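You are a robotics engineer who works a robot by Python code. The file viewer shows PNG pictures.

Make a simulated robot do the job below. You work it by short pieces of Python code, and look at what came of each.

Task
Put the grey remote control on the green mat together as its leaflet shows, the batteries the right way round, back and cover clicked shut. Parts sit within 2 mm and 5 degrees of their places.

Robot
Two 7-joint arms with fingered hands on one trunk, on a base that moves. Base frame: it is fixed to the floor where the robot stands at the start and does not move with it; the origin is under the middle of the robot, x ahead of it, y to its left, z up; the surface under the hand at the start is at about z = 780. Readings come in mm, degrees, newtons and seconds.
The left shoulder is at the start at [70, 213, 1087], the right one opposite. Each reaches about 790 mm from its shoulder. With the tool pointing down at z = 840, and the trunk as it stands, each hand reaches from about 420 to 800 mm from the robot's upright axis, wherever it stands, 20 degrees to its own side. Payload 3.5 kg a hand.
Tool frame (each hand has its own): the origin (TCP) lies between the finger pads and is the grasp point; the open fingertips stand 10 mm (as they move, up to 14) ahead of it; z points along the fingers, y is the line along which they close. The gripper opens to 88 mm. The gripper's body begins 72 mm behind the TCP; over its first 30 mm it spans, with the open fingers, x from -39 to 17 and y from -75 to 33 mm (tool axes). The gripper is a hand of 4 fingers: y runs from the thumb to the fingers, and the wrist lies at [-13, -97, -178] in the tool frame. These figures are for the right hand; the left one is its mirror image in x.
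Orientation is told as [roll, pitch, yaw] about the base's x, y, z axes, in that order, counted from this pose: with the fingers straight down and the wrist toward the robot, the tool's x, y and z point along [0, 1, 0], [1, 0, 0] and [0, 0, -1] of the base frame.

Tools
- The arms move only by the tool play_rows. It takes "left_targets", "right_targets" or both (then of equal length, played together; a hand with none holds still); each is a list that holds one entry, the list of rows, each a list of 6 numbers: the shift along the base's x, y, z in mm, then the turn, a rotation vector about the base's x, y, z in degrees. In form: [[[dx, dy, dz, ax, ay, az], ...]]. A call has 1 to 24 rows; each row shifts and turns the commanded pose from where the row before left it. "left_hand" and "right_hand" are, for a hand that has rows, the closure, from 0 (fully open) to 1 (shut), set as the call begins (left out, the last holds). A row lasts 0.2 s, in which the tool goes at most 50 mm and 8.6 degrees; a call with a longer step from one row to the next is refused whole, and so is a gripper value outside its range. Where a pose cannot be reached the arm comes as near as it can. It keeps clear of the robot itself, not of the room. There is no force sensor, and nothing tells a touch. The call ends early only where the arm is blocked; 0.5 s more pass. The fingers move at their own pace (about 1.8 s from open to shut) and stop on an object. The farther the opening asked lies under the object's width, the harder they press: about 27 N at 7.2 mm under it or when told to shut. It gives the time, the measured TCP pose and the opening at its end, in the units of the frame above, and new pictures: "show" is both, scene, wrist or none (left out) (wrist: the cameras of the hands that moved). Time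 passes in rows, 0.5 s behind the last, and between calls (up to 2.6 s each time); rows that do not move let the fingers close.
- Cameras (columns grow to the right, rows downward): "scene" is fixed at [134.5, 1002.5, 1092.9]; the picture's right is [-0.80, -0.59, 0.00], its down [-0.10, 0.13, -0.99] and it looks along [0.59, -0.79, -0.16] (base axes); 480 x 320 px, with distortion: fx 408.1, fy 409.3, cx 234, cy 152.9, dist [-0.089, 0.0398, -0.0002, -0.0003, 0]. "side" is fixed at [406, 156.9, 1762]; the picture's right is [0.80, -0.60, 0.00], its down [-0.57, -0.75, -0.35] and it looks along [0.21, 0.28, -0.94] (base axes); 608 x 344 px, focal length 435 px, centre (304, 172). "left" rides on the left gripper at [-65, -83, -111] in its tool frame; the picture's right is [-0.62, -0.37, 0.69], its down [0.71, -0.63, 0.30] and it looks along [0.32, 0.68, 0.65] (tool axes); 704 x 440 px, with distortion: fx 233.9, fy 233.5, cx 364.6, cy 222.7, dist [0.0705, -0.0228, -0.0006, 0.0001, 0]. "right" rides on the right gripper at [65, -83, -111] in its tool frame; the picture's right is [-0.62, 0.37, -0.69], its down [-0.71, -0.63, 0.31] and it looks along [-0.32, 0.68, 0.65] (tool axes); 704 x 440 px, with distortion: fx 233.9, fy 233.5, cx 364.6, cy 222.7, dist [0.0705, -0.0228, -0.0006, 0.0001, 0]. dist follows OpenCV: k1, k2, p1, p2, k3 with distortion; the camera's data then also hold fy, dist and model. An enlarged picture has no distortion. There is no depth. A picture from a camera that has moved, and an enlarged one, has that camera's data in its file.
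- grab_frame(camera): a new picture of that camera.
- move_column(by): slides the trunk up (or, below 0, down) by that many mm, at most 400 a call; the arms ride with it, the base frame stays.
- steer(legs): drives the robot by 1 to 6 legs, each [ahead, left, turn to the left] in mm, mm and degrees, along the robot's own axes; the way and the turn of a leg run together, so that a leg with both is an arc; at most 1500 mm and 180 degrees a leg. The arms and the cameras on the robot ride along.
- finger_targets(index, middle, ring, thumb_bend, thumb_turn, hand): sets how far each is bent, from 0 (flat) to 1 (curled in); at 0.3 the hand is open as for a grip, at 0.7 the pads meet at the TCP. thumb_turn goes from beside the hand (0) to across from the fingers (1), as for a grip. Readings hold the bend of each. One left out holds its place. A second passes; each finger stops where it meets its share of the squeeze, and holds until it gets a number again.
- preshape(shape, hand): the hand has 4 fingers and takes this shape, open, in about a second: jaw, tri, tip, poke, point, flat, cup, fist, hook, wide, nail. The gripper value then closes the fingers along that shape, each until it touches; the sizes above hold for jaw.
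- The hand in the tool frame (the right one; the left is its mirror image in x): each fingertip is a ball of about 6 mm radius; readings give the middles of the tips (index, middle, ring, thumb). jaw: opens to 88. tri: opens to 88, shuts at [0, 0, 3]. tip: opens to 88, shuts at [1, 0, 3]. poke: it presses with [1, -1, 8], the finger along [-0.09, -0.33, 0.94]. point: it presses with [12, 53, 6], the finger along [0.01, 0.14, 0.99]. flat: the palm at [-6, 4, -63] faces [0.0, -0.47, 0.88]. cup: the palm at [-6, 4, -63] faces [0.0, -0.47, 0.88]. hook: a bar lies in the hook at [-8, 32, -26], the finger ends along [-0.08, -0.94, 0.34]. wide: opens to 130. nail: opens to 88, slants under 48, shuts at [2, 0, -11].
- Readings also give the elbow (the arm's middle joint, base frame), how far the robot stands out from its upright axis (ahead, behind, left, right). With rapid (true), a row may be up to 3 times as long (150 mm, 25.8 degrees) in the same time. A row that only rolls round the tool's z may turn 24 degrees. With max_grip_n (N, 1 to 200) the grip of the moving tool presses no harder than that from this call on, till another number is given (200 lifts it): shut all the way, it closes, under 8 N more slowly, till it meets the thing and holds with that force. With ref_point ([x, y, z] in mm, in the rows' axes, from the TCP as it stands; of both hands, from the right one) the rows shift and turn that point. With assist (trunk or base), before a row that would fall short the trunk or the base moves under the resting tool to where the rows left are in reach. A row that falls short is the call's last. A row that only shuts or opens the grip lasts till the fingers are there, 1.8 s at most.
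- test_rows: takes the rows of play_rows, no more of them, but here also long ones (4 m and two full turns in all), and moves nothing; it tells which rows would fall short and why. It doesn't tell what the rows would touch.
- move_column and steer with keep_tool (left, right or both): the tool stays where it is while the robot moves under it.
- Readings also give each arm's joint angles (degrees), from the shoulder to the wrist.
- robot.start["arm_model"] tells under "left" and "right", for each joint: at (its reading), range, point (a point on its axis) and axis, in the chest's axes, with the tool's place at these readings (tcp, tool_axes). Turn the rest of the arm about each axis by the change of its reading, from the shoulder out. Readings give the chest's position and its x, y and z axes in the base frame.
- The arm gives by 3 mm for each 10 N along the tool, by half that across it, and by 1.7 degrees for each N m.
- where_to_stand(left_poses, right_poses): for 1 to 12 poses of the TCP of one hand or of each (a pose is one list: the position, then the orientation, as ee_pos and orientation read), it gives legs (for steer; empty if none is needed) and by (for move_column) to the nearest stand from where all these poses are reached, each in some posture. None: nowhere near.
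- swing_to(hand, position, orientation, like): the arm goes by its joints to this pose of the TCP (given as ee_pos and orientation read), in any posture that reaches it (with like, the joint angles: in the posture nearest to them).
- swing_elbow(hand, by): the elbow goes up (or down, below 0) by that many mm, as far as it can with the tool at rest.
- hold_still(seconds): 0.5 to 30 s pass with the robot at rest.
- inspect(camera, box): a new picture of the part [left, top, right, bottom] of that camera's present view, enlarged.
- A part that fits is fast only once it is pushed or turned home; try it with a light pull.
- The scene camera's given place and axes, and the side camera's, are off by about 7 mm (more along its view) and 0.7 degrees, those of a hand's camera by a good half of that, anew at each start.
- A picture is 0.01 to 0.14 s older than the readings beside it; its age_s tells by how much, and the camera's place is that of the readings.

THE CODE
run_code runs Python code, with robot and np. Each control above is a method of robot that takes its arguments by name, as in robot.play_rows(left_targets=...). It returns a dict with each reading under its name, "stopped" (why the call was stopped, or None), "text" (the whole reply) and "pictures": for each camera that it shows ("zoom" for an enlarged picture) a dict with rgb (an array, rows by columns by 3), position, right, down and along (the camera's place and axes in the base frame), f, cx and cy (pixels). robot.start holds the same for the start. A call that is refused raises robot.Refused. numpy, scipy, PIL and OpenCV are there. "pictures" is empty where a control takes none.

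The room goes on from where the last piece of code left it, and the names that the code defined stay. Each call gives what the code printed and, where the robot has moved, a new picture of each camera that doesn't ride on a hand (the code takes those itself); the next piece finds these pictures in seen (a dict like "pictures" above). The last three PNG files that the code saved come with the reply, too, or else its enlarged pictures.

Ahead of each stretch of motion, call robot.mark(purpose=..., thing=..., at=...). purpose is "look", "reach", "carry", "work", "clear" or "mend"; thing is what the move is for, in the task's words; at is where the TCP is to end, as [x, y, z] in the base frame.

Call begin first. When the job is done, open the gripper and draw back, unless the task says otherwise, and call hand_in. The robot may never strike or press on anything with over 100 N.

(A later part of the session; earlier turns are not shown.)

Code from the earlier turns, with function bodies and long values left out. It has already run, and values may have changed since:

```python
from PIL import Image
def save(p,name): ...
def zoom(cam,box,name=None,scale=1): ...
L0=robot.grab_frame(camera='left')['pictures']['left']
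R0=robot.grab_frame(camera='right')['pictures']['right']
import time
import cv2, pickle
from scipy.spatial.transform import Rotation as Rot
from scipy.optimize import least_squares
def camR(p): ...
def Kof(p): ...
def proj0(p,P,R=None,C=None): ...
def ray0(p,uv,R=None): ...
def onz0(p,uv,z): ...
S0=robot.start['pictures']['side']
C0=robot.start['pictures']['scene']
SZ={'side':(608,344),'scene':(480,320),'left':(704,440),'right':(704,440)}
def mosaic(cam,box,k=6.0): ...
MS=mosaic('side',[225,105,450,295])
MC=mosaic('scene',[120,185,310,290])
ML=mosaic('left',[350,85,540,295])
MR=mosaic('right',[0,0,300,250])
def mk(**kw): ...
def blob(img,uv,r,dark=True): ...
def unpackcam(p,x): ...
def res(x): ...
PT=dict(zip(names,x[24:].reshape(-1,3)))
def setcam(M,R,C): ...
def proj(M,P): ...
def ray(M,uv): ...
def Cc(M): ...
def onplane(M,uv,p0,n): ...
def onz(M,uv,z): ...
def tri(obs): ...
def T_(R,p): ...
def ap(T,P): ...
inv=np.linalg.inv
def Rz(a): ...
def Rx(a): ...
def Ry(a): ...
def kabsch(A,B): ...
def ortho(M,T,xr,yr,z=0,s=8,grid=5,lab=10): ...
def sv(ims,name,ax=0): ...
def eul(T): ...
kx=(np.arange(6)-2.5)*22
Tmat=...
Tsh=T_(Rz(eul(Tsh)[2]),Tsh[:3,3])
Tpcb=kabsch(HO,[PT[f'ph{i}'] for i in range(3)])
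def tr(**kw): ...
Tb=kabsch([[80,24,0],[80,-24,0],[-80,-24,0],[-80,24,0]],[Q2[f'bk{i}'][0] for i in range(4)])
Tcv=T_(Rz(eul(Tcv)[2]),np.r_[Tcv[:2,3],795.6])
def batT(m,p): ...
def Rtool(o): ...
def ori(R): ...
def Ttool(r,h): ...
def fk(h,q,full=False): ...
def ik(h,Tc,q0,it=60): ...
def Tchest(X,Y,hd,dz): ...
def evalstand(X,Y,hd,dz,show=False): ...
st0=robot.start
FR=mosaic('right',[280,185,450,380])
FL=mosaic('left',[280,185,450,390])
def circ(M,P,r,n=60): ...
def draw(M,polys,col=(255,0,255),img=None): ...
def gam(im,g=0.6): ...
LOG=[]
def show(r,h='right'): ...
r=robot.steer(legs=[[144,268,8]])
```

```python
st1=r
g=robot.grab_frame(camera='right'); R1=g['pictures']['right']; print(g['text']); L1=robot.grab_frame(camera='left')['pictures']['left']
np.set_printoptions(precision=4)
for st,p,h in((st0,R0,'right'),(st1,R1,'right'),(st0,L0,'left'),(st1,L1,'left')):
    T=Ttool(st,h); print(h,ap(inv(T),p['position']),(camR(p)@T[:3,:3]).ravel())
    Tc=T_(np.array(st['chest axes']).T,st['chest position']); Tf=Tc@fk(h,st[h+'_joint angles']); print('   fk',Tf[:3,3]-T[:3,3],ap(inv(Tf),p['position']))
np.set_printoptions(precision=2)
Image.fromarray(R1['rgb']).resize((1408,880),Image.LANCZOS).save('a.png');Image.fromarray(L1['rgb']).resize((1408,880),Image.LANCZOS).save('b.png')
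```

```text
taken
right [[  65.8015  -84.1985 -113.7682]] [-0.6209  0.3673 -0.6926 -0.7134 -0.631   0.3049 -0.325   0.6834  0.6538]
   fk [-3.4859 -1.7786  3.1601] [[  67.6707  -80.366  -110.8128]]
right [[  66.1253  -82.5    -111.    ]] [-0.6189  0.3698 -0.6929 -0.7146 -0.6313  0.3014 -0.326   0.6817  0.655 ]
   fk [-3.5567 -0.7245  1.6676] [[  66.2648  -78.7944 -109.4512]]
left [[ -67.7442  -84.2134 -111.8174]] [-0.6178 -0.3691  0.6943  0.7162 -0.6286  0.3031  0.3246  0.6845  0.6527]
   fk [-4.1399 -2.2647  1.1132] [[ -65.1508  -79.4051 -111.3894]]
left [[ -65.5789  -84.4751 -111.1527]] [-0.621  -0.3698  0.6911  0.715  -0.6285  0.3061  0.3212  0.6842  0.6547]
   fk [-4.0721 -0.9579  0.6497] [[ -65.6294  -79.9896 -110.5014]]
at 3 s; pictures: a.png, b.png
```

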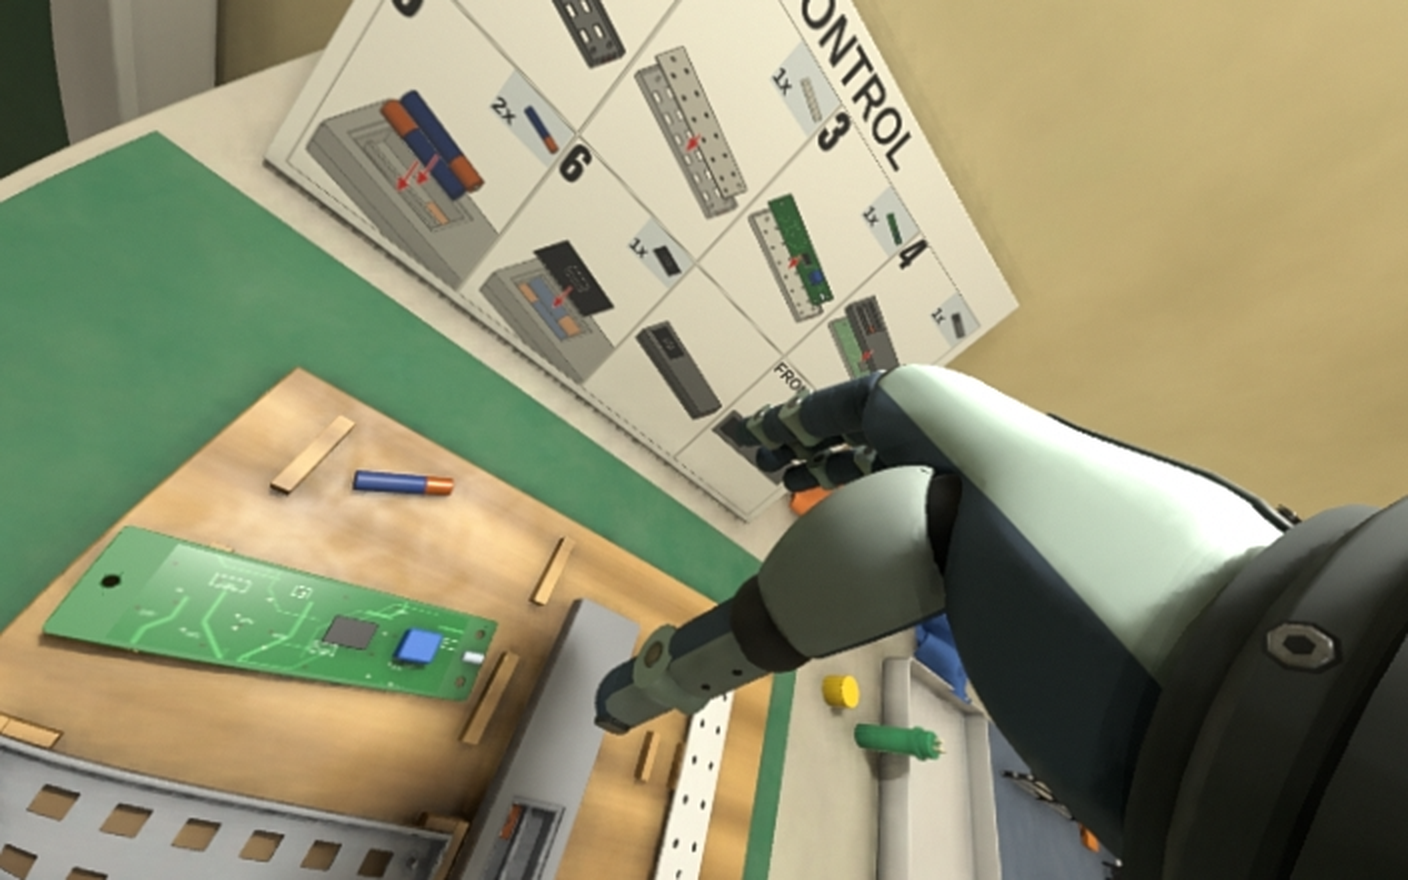

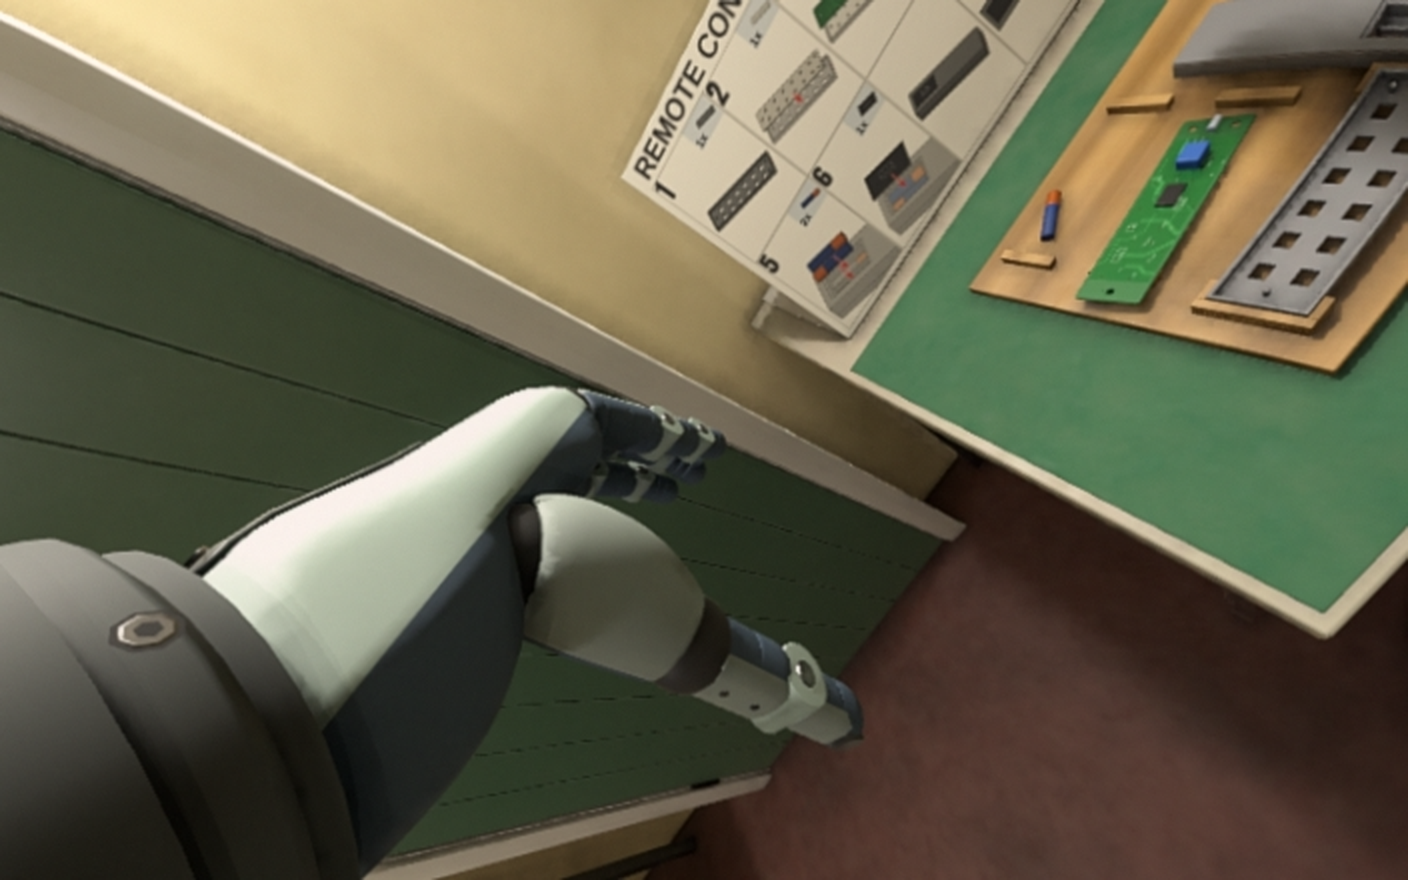

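```python
def Trep(p): return T_(camR(p).T,p['position'])
HE={'right':inv(Trep(MR))@T_(MR['R'].T,MR['C']),'left':inv(Trep(ML))@T_(ML['R'].T,ML['C']),'side':inv(Trep(MS))@T_(MS['R'].T,MS['C']),'scene':inv(Trep(MC))@T_(MC['R'].T,MC['C'])}
def setT(M,Tcam):
    M['Tcam']=Tcam; M['R']=M['Rv']@Tcam[:3,:3].T; M['C']=Tcam[:3,3].copy()
def snap(cam,pts,k=6.0,f=None,margin=30,up=(0,0,1),maxpx=1700):
    fr=robot.grab_frame(camera=cam)['pictures'][cam]; Tr=Trep(fr); Tc=Tr@HE[cam]; C=Tc[:3,3]
    pts=np.atleast_2d(np.array(pts,float)); d=pts-C; d/=np.linalg.norm(d,axis=1,keepdims=True)
    z=d.mean(0);z/=np.linalg.norm(z)
    for _ in range(3):
        xx=np.cross(z,up);xx/=np.linalg.norm(xx);yy=np.cross(z,xx);Rw=np.array([xx,yy,z]);X=d@Rw.T;n=X[:,:2]/X[:,2:]
        c=(n.min(0)+n.max(0))/2; z=Rw.T@np.r_[c,1];z/=np.linalg.norm(z)
    f=f or fr['f']*k; f=min(f,(maxpx-2*margin)/(n.max(0)-n.min(0)).max())
    lo=n.min(0)*f-margin;hi=n.max(0)*f+margin;Wm,Hm=(hi-lo).astype(int);cx,cy=-lo
    Rv=Rw@Tc[:3,:3]
    U,V=np.meshgrid(np.arange(Wm)+.5,np.arange(Hm)+.5);D=np.stack([(U-cx)/f,(V-cy)/f,np.ones_like(U)],-1)@Rv
    nx=(D[...,0]/D[...,2]).astype(np.float32);ny=(D[...,1]/D[...,2]).astype(np.float32)
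    W,H=SZ[cam];bw,bh=int(np.ceil(W/k)),int(np.ceil(H/k))
    s=8;uv=proj0(fr,D[::s,::s].reshape(-1,3),np.eye(3),np.zeros(3));rr=np.hypot(nx[::s,::s],ny[::s,::s]).ravel()
    todo=(uv[:,0]>1)&(uv[:,0]<W-1)&(uv[:,1]>1)&(uv[:,1]<H-1)&(rr<2)&(D[::s,::s,2].ravel()>0)
    acc=np.zeros((Hm,Wm,3),np.float32);ws=np.zeros((Hm,Wm),np.float32);nt=0
    while todo.any() and nt<70:
        q=uv[todo];v0=q[:,1].min();band=q[q[:,1]<v0+bh*.85];u0=band[:,0].min();b2=band[band[:,0]<u0+bw*.88]
        l=int(np.clip(u0-bw*.06,0,W-bw));t=int(np.clip(b2[:,1].min()-bh*.07,0,H-bh))
        zt=robot.inspect(camera=cam,box=[l,t,l+bw,t+bh])['pictures']['zoom'];nt+=1;h,w=zt['rgb'].shape[:2]
        mx=nx*zt['f']+zt['cx'];my=ny*zt['f']+zt['cy']
        wt=np.clip(np.minimum(np.minimum(mx,w-mx),np.minimum(my,h-my))-1.5,0,25)*(D[...,2]>0)
        src=zt['rgb'].astype(np.float32)
        if zt['f']/f>1.4: src=cv2.GaussianBlur(src,(0,0),0.35*zt['f']/f)
        acc+=cv2.remap(src,(mx-.5).astype(np.float32),(my-.5).astype(np.float32),cv2.INTER_CUBIC,borderMode=cv2.BORDER_REPLICATE)*wt[...,None];ws+=wt
        todo&=~((wt[::s,::s].ravel()>9)|((uv[:,0]>=l)&(uv[:,0]<=l+bw*.9)&(uv[:,1]>=t)&(uv[:,1]<=t+bh*.88)))
    M=dict(f=f,cx=cx,cy=cy,rgb=np.clip(acc/np.maximum(ws,1e-6)[...,None],0,255).astype(np.uint8),cam=cam,Rv=Rv,Trep=Tr,valid=ws>0,frame=fr,nt=nt)
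    setT(M,Tc);return M
def boxpts(T,xr,yr,zr=(0,0)): return ap(T,[[a,b,c] for a in xr for b in yr for c in zr])
VR1=snap('right',np.r_[boxpts(Tsh,(-60,80),(-24,24)),boxpts(Tpcb,(-80,80),(-22,22)),[PT['B0'],PT['mA0'],PT['mB4']]],k=4)
VL1=snap('left',np.r_[boxpts(Tsh,(-85,80),(-24,24)),[PT['B0'],PT['B3'],PT['ph1']]],k=5)
for V,nm in((VR1,'a.png'),(VL1,'b.png')):
    print(V['nt'],V['f'],V['rgb'].shape); sv(draw(V,[circ(V,PT[k],.5) for k in PT if ((PT[k]-V['C'])@V['R'][2])>50]),nm)
```

```text
9 935.6 (974, 891, 3)
6 1169.5 (477, 687, 3)
at 3 s; pictures: a.png, b.png
```

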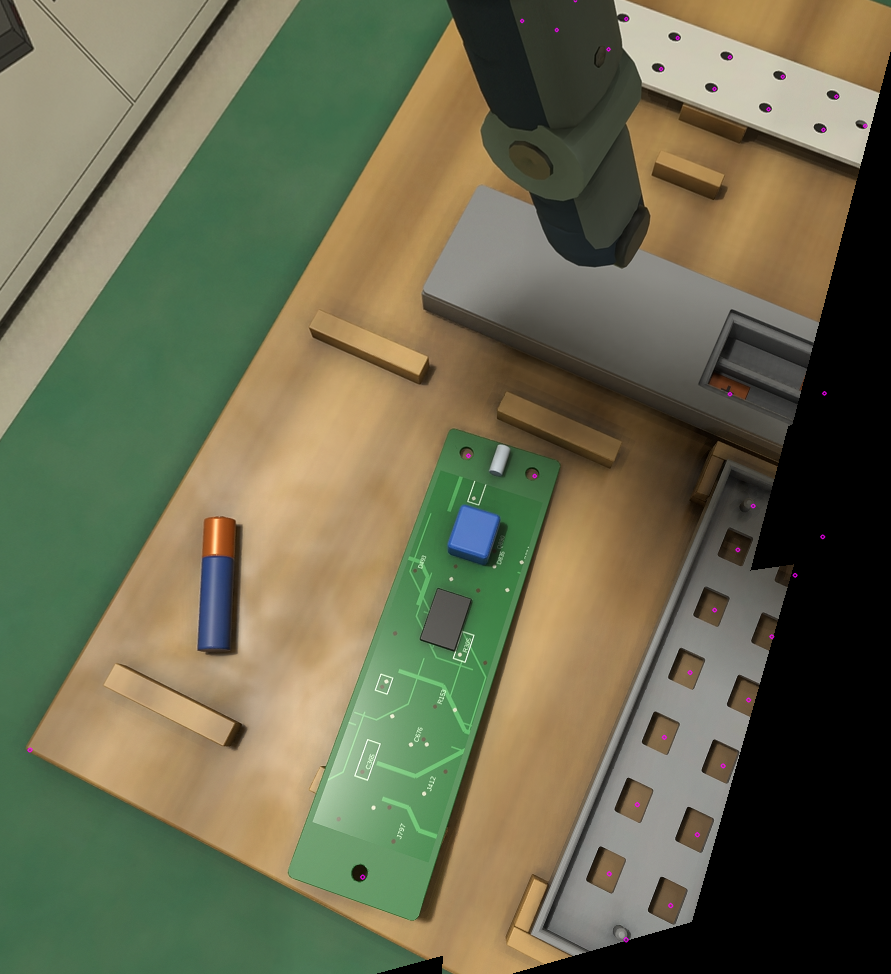

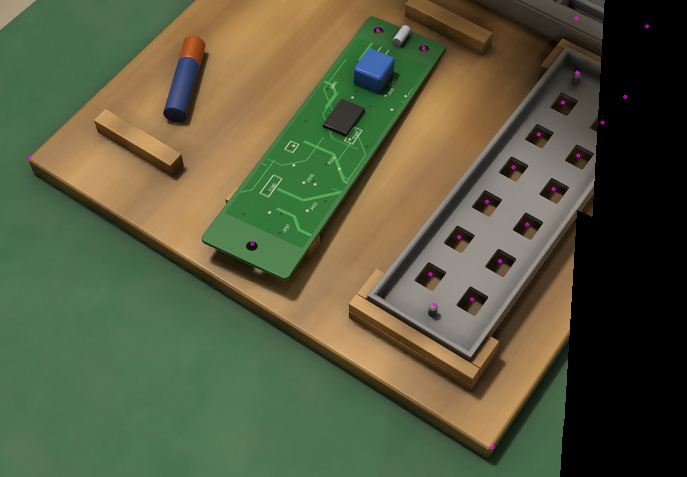

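```python
Tbd=kabsch([[119.5,199,0],[119.5,-199,0],[-119.5,-199,0],[-119.5,199,0]],[PT[f'B{i}'] for i in range(4)]); Tbd=T_(Rz(eul(Tbd)[2]),Tbd[:3,3]); print(Tbd[:3,3],eul(Tbd),ap(inv(Tbd),[PT[f'B{i}'] for i in range(4)]))
print(ap(inv(Tbd),Tsh[:3,3]))
for nm,o in dict(bar_d=dict(S=(581,513),L=(420,643),R=(336,333)),bar_d2=dict(S=(596,520),L=(431,630),R=(409,371)),bar_b=dict(S=(677,360),L=(287,598),R=(693,154)),bar_e=dict(S=(848,653),L=(558,362),R=(1218,823)),nest=dict(S=(587,596),L=(502,616),R=(365,520)),nest2=dict(S=(133,496),L=(404,1124),C=(805,431))).items():
    P,e=tr(**o); print(nm,ap(inv(Tbd),P),e)
Tbd2=Tbd@T_(Rz(-90),[0,0,0])
sv(ortho(MS,Tbd2,(-205,10),(-125,125),8,6),'a.png'); sv(ortho(MS,Tbd2,(-10,205),(-125,125),8,6),'b.png')
```

```text
[638.59 344.9  793.54] [ 0.    0.   20.75] [[ 119.24  198.54    0.02]
 [ 119.11 -199.03   -0.01]
 [-118.82 -198.49    0.01]
 [-119.53  198.98   -0.02]]
[[-71.57  98.5    9.54]]
bar_d [[-15.96  31.39  12.76]] [[1.2, -0.1], [1.7, 0.8], [-2.8, -5.2]]
bar_d2 [[-14.66  25.17  10.44]] [[1.5, 0.1], [-0.8, 0.1], [-5.6, 0.2]]
bar_b [[57.48 31.2  12.74]] [[1.5, 1.3], [0.7, 1.7], [-0.3, -5.3]]
bar_e [[-10.15 -82.8   10.87]] [[0.6, 0.4], [-1.7, -0.2], [-2.2, 2.1]]
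nest [[-42.76  12.91  12.11]] [[0.6, -1.0], [1.4, -0.3], [-3.4, -1.6]]
nest2 [[-101.11  182.85   12.77]] [[-0.3, -0.6], [-2.1, -2.1], [3.1, 2.2]]
at 3 s; pictures: a.png, b.png
```

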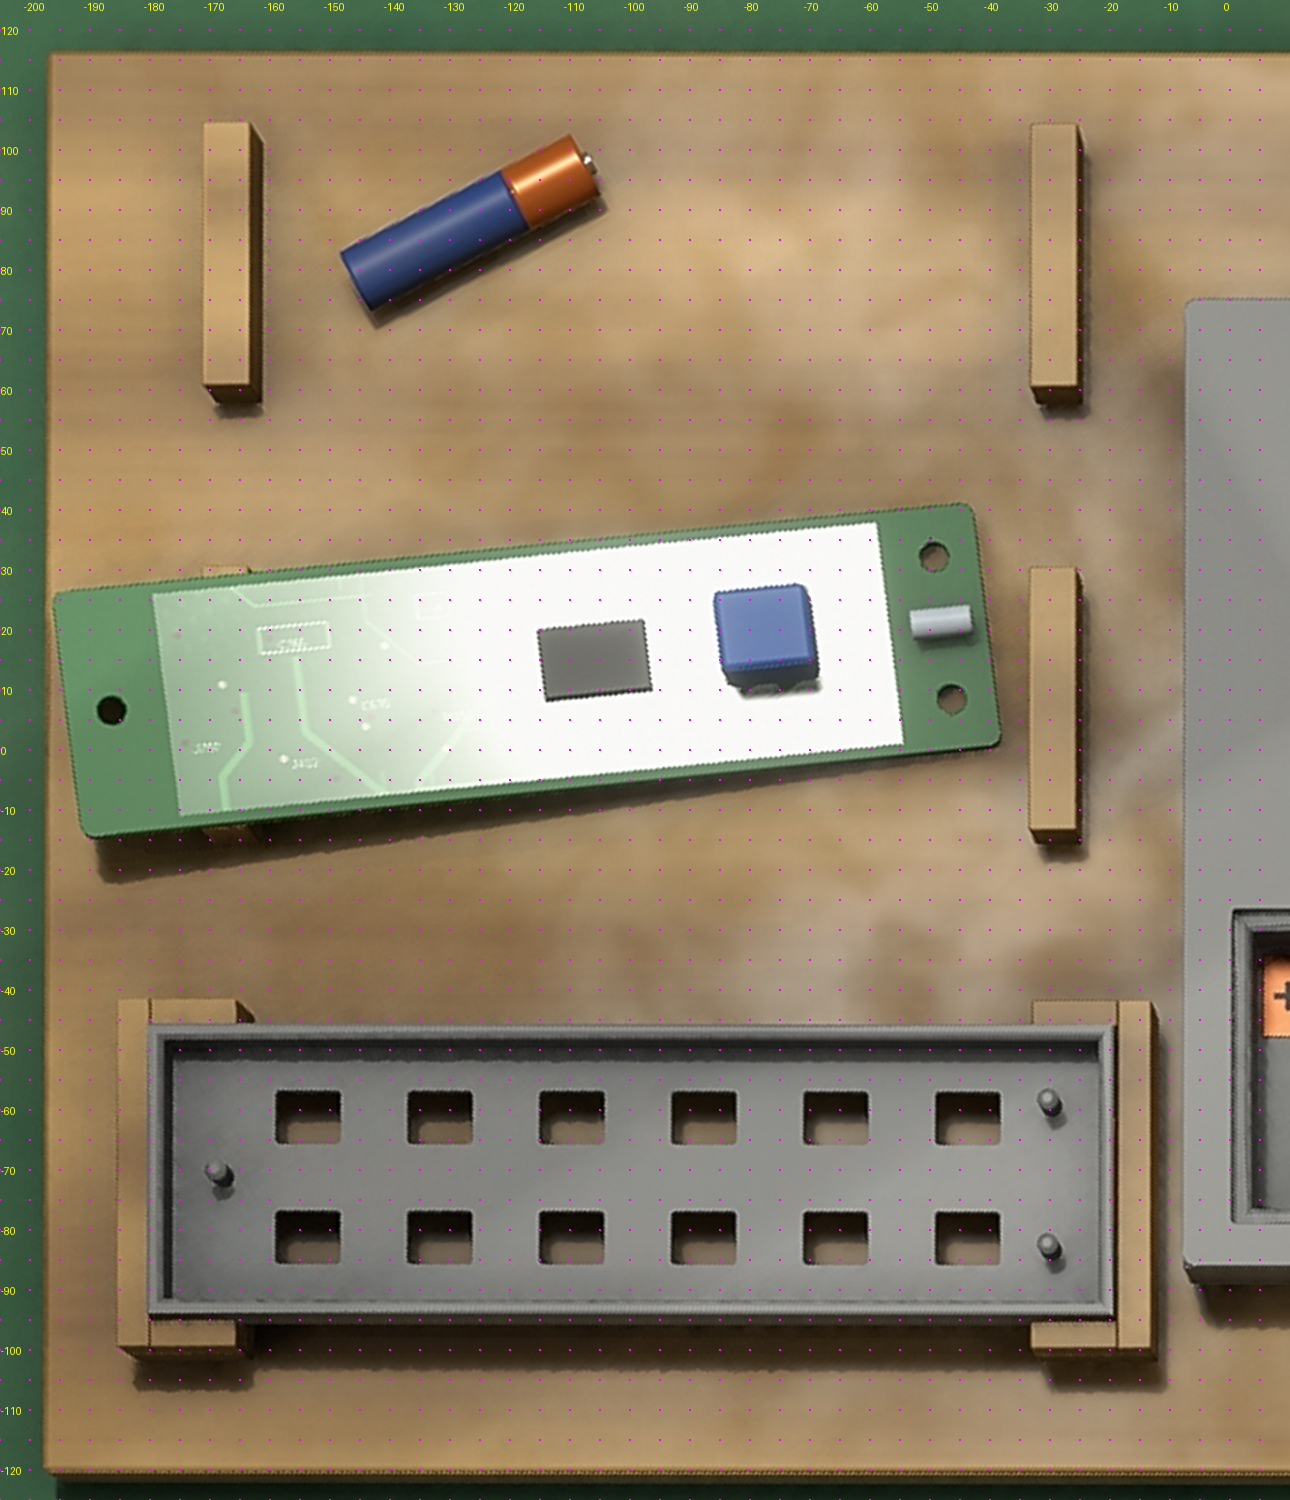

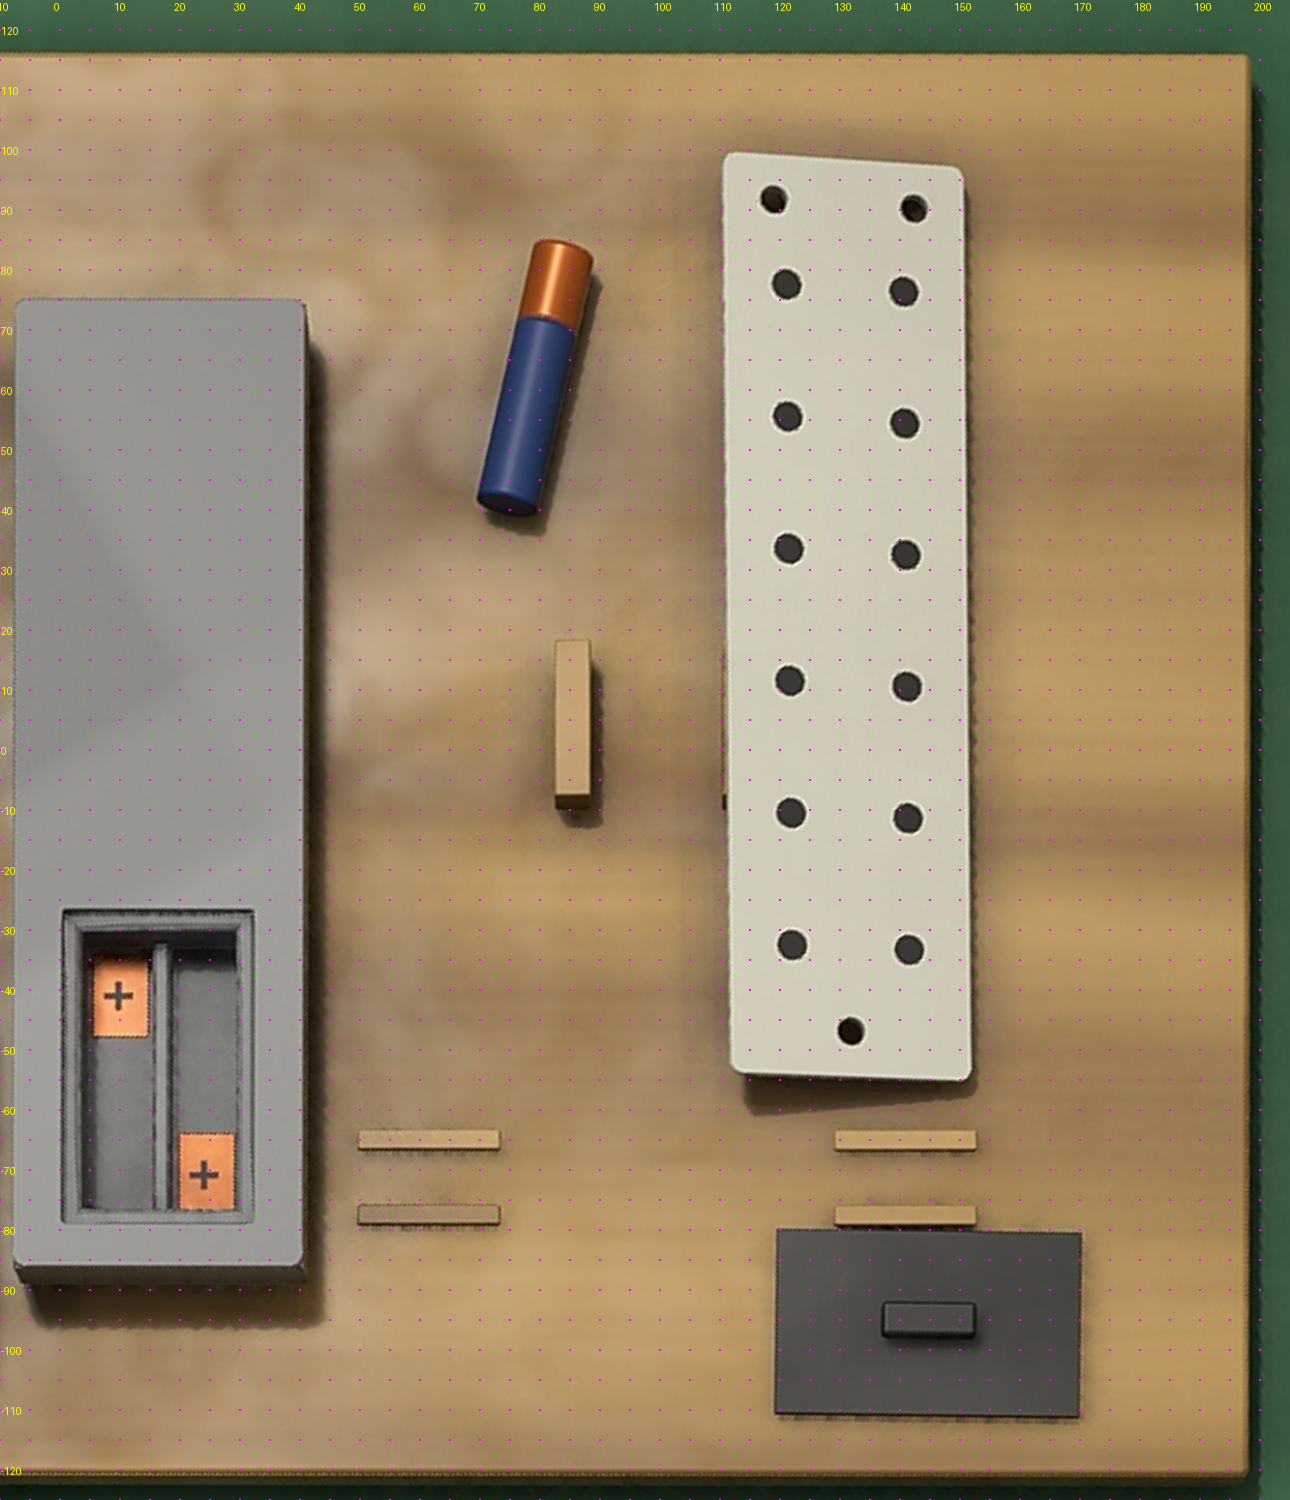

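```python
from scipy.ndimage import map_coordinates, gaussian_filter1d
def seg(a,b,n=None,trim=1.0,step=2.5):
    a=np.array(a,float);b=np.array(b,float);L=np.linalg.norm(b-a);t=(b-a)/L
    n=n or max(2,int(round((L-2*trim)/step))+1)
    s=np.linspace(trim,L-trim,n);return np.c_[a+np.outer(s,t),np.tile(t,(n,1))]
def rect(x0,x1,y0,y1,z,n=(None,None),trim=1.0,sides='0123',step=2.5):
    c=[[x0,y0,z],[x1,y0,z],[x1,y1,z],[x0,y1,z]]
    return np.concatenate([seg(c[i],c[(i+1)%4],n[i%2],trim,step) for i in range(4) if str(i) in sides])
def ring(cx,cy,z,r,n=12):
    t=np.arange(n)*2*np.pi/n;return np.c_[cx+r*np.cos(t),cy+r*np.sin(t),np.full(n,z),-np.sin(t),np.cos(t),np.zeros(n)]
def apE(T,E): return np.c_[ap(T,E[:,:3]),E[:,3:]@T[:3,:3].T]
def dT(v): return T_(Rot.from_rotvec(np.radians(v[3:6])).as_matrix(),v[:3])
def prep(M):
    if 'g' not in M:
        g=255*(M['rgb'].astype(np.float32)/255)**0.7
        M['g']=[cv2.GaussianBlur(g[...,c],(0,0),0.8) for c in range(3)]
        v=(M['rgb'].max(2)>0).astype(np.uint8) if 'valid' not in M else M['valid'].astype(np.uint8)
        M['ok']=cv2.erode(cv2.morphologyEx(v,cv2.MORPH_CLOSE,np.ones((7,7),np.uint8)),np.ones((13,13),np.uint8),borderValue=0)>0
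def meas(M,E,w,thr=3.0):
    prep(M);front=((E[:,:3]-Cc(M))@M['R'][2])>20
    uv=proj(M,E[:,:3]);t=proj(M,E[:,:3]+0.05*E[:,3:])-uv;t/=np.linalg.norm(t,axis=1,keepdims=True)+1e-12;n=np.c_[-t[:,1],t[:,0]]
    s=np.arange(-w-1,w+1.01,0.25);G=0
    for c in range(3):
        pr=0
        for o in(-1.5,0,1.5):
            p=uv[:,None,:]+n[:,None,:]*s[None,:,None]+t[:,None,:]*o-0.5
            pr=pr+map_coordinates(M['g'][c],[p[...,1],p[...,0]],order=1,mode='nearest')/3
        G=G+gaussian_filter1d(pr,2.0,axis=1,order=1,mode='nearest')**2*16
    G=np.sqrt(G/3);pk=np.zeros_like(G,bool);pk[:,1:-1]=(G[:,1:-1]>=G[:,:-2])&(G[:,1:-1]>G[:,2:]);pk[:,np.abs(s)>w]=False
    sc=G*pk*np.exp(-0.5*(s/(0.8*w))**2);i=np.clip(sc.argmax(1),1,len(s)-2);a=np.arange(len(E));g0,g1,g2=G[a,i-1],G[a,i],G[a,i+1]
    off=s[i]+0.25*np.clip(0.5*(g0-g2)/np.minimum(g0-2*g1+g2,-1e-9),-1,1)
    H,W=M['ok'].shape;ins=(uv[:,0]>0)&(uv[:,0]<W-1)&(uv[:,1]>0)&(uv[:,1]<H-1)&front
    ok=ins&(sc.max(1)>0)&(g1>thr);ok[ins]&=M['ok'][uv[ins,1].astype(int),uv[ins,0].astype(int)]
    if 'mask' in M: ok[ins]&=~M['mask'][uv[ins,1].astype(int),uv[ins,0].astype(int)]
    return uv+n*off[:,None],n,np.clip(g1/12,0,1)*ok
kk=[(a,b) for a in kx for b in(10,-10)]
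def Ekeys(hx=5.45,hy=4.45): return np.concatenate([rect(a-hx,a+hx,b-hy,b+hy,0,(3,3),1.8) for a,b in kk])
HO=np.array([[-69,0,0],[69,12,0],[69,-12,0]])
def Emat(hx=76.5,hy=20.5,r=2.5): return np.concatenate([ring(a,b,0,r) for a,b in kk]+[rect(-hx,hx,-hy,hy,0,(40,10),2.5)])
def Epcb(hx=76.5,hy=20.5,r=2.3): return np.concatenate([ring(a,b,0,r) for a,b,_ in HO]+[rect(-hx,hx,-hy,hy,0,(40,12),2.5)])
PAR=dict(bd=[198.8,119.2],bar=[-170.6,-162.8,-33.1,-25.2,60.2,103.9,-13.7,29.9,10],e=[82.6,88.4,-7.6,17.8,10],rl=[49.4,73.4,129.3,153.2,-65.2,-62.0,-77.8,-74.6,2.0],
 nest=[-184.5,-179.3,-165.0,-32.7,-18.4,-13.0,-100.3,-42.5,12.8],key=[5.45,4.45],rim=[79.9,23.9,6.3],m=[76.5,20.5,2.5],p=[76.5,20.5,2.3],bk=[80,24,-72.8,-20.8,15.7],cv=[25.5,15.5],
 Tbd=[0]*6,Tsh=[0]*6,Tmat=[0]*6,Tpcb=[0]*6,Tb=[0]*6,Tcv=[0]*6)
PAR={k:np.array(v,float) for k,v in PAR.items()}
Tpcb=kabsch(HO,[PT[f'ph{i}'] for i in range(3)])
T0s=dict(Tbd=Tbd2,Tsh=Tsh,Tmat=Tmat,Tpcb=Tpcb,Tb=Tb,Tcv=Tcv)
def model(P):
    T={k:T0s[k]@dT(P[k]) for k in T0s};b=P['bar'];r=P['rl'];n=P['nest'];o={}
    o['board']=apE(T['Tbd'],rect(-P['bd'][0],P['bd'][0],-P['bd'][1],P['bd'][1],0,(50,30),3))
    o['bars']=apE(T['Tbd'],np.concatenate([rect(b[0],b[1],b[4],b[5],b[8],(3,12)),rect(b[2],b[3],b[4],b[5],b[8],(3,12)),rect(b[2],b[3],b[6],b[7],b[8],(3,12)),rect(*P['e'],(3,8))]))
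    o['rails']=apE(T['Tbd'],np.concatenate([rect(r[i],r[i+1],r[j],r[j+1],r[8],(7,2),1.1) for i in(0,2) for j in(4,6)]))
    o['nest']=apE(T['Tbd'],np.concatenate([seg([n[0],n[6],n[8]],[n[0],n[7],n[8]],14),seg([n[5],n[6],n[8]],[n[5],n[7],n[8]],14)]+[seg([n[i],n[j],n[8]],[n[i+2],n[j],n[8]],7) for i in(0,3) for j in(6,7)]))
    o['keys']=apE(T['Tsh'],Ekeys(*P['key']))
    q=P['rim'];o['rim']=apE(T['Tsh'],rect(-q[0],q[0],-q[1],q[1],q[2],(40,12),2))
    o['mat']=apE(T['Tmat'],Emat(*P['m']));o['pcb']=apE(T['Tpcb'],Epcb(*P['p']))
    q=P['bk'];o['back']=apE(T['Tb'],np.concatenate([rect(-q[0],q[0],-q[1],q[1],0,(40,12),3),rect(q[2],q[3],-q[4],q[4],0,(14,9),2)]))
    q=P['cv'];o['cover']=apE(T['Tcv'],rect(-q[0],q[0],-q[1],q[1],0,(14,9),1.5))
    return o,T
for M,cam in((MS,'side'),(MC,'scene'),(ML,'left'),(MR,'right')):
    M['Rv']=np.eye(3);M['Trep']=Trep(M);M['Tcam']=T_(M['R'].T,M['C'])
def polymask(M,polys):
    m=np.zeros(M['rgb'].shape[:2],np.uint8)
    for p in polys: cv2.fillPoly(m,[np.array(p,np.int32)],1)
    M['mask']=m>0
polymask(VR1,[[(440,0),(620,0),(660,250),(600,280),(550,260),(475,150)]])
VV=[MS,MC,ML,MR,VR1,VL1]
def bigBA(ws):
    global PAR
    keys=list(PAR);sz=[len(PAR[k]) for k in keys]
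    for w in ws:
        E=np.concatenate(list(model(PAR)[0].values()));ms=[meas(M,E,w) for M in VV];Tc0=[M['Tcam'].copy() for M in VV];p0=np.concatenate([PAR[k] for k in keys])
        def un(x): return dict(zip(keys,np.split(p0+x[:len(p0)],np.cumsum(sz)[:-1])))
        def rs(x):
            P=un(x);o,T=model(P);E=np.concatenate(list(o.values()));r=[]
            for i,(M,(q,n,wt)) in enumerate(zip(VV,ms)):
                Tc=Tc0[i]@dT(x[len(p0)+6*i:len(p0)+6*i+6]);k=wt>0
                r.append(((proj0(M,E[k,:3],M['Rv']@Tc[:3,:3].T,Tc[:3,3])-q[k])*n[k]).sum(1)*wt[k]/0.5)
            r.append(x[:len(p0)]/2);r.append((T['Tbd']-Tbd2)[:3].ravel()*np.tile([3000,3000,3000,100],3))
            return np.concatenate(r)
        s=least_squares(rs,np.zeros(len(p0)+6*len(VV)),loss='cauchy',max_nfev=12,x_scale='jac')
        PAR=un(s.x)
        for i,M in enumerate(VV): setT(M,Tc0[i]@dT(s.x[len(p0)+6*i:len(p0)+6*i+6]))
        print(w,np.median(abs(s.fun))*.5,len(s.fun))
def fitcam(M,E,ws=(8,5,3,2),prior=(3,0.6),verbose=True):
    Tp=M['Tcam'].copy();x=np.zeros(6)
    for w in ws:
        q,n,wt=meas(M,E,w);k=wt>0
        def rs(x):
            Tc=Tp@dT(x);return np.r_[((proj0(M,E[k,:3],M['Rv']@Tc[:3,:3].T,Tc[:3,3])-q[k])*n[k]).sum(1)*wt[k]/max(0.5,w/4),x[:3]/prior[0],x[3:]/prior[1]]
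        s=least_squares(rs,x,loss='cauchy');x=s.x;setT(M,Tp@dT(x))
    if verbose: print('cam',M['cam'],'n',k.sum(),'med px',round(np.median(abs(s.fun))*max(.5,w/4),2),'d',M['Tcam'][:3,3]-Tp[:3,3],x[3:],'sd',np.sqrt(np.diag(inv(s.jac.T@s.jac))))
E=np.concatenate(list(model(PAR)[0].values()))
fitcam(VR1,E);fitcam(VL1,E,(5,3,2))
t0=time.time();bigBA((4,3,2,2));print(time.time()-t0)
for k in PAR: print(k,PAR[k])
MOD,TT=model(PAR)
for k in TT: print(k,TT[k][:3,3],eul(TT[k]))
for M in VV:
    D=inv(M['Trep'])@M['Tcam'];print(M['cam'],D[:3,3],Rot.from_matrix(D[:3,:3]).as_rotvec(degrees=True))
def drawE(M,E,col=(255,0,255),img=None,L=0.7):
    k=((E[:,:3]-Cc(M))@M['R'][2])>20;E=E[k]
    a=proj(M,E[:,:3]-L*E[:,3:]/2);b=proj(M,E[:,:3]+L*E[:,3:]/2);return draw(M,np.clip(np.stack([a,b],1),-1e4,1e4),col,img)
E=np.concatenate(list(MOD.values()))
sv(drawE(MR,E),'a.png');sv(drawE(ML,E),'b.png');sv(drawE(MC,E),'c.png')
```

```text
cam right n 723 med px 0.31 d [-1.16  1.11  0.04] [-0.14  0.07 -0.11] sd [0.14 0.19 0.12 0.03 0.03 0.02]
cam left n 500 med px 0.21 d [-0.92 -0.32 -2.04] [ 0.18 -0.12 -0.2 ] sd [0.36 0.37 0.31 0.04 0.04 0.03]
4 0.18647741128266443 5710
3 0.16503393016128348 5695
2 0.1634544683930369 5680
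2 0.1635083956342514 5682
64.09628057479858
bd [199.75 119.67]
bar [-170.78 -163.23  -32.9   -25.27   60.21  103.91  -13.73   29.94    9.48]
e [83.18 88.71 -7.69 17.86  9.31]
rl [ 50.22  73.64 130.15 153.65 -65.08 -62.06 -77.64 -74.76   2.44]
nest [-183.84 -179.3  -165.06  -32.59  -18.4   -12.34 -100.64  -43.05   12.68]
key [5.39 4.4 ]
rim [79.74 23.94  6.48]
m [76.55 20.55  2.45]
p [76.49 20.48  2.33]
bk [ 79.92  23.92 -73.23 -21.    16.02]
cv [25.75 15.41]
Tbd [-0.  0.  0.  0.  0. -0.]
Tsh [ 0.41 -0.34 -0.09 -0.13  0.01  0.02]
Tmat [ 0.23 -0.47 -0.02 -0.02  0.13  0.1 ]
Tpcb [ 0.1  -0.1  -0.31  0.38 -0.26 -0.08]
Tb [ 0.25 -0.4   0.24 -0.95 -0.24  0.04]
Tcv [ 0.81  0.43  0.02 -0.05 -0.79  0.02]
Tbd [638.59 344.9  793.54] [  0.     0.   -69.25]
Tsh [536.6  411.15 802.99] [ -0.13   0.01 -69.26]
Tmat [705.8  229.45 802.35] [10.42  0.08 21.33]
Tpcb [609.71 458.64 801.73] [  0.39   4.18 -62.08]
Tb [637.37 325.59 810.6 ] [-0.12  0.02 20.73]
Tcv [602.3  175.3  795.62] [ -0.05  -0.79 -70.17]
side [-2.77  3.52  1.98] [-0.53 -0.17  0.39]
scene [-0.16  1.72 -6.09] [-0.33 -0.24 -0.45]
left [-1.91 -4.95 -1.8 ] [-0.03 -0.    0.12]
right [1.68 0.93 0.72] [ 0.16 -0.26 -0.22]
right [ 0.07  1.33 -1.23] [ 0.15 -0.16 -0.18]
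left [-1.87 -4.5  -1.46] [-0.02 -0.05  0.12]
at 3 s; pictures: a.png, b.png, c.png
```

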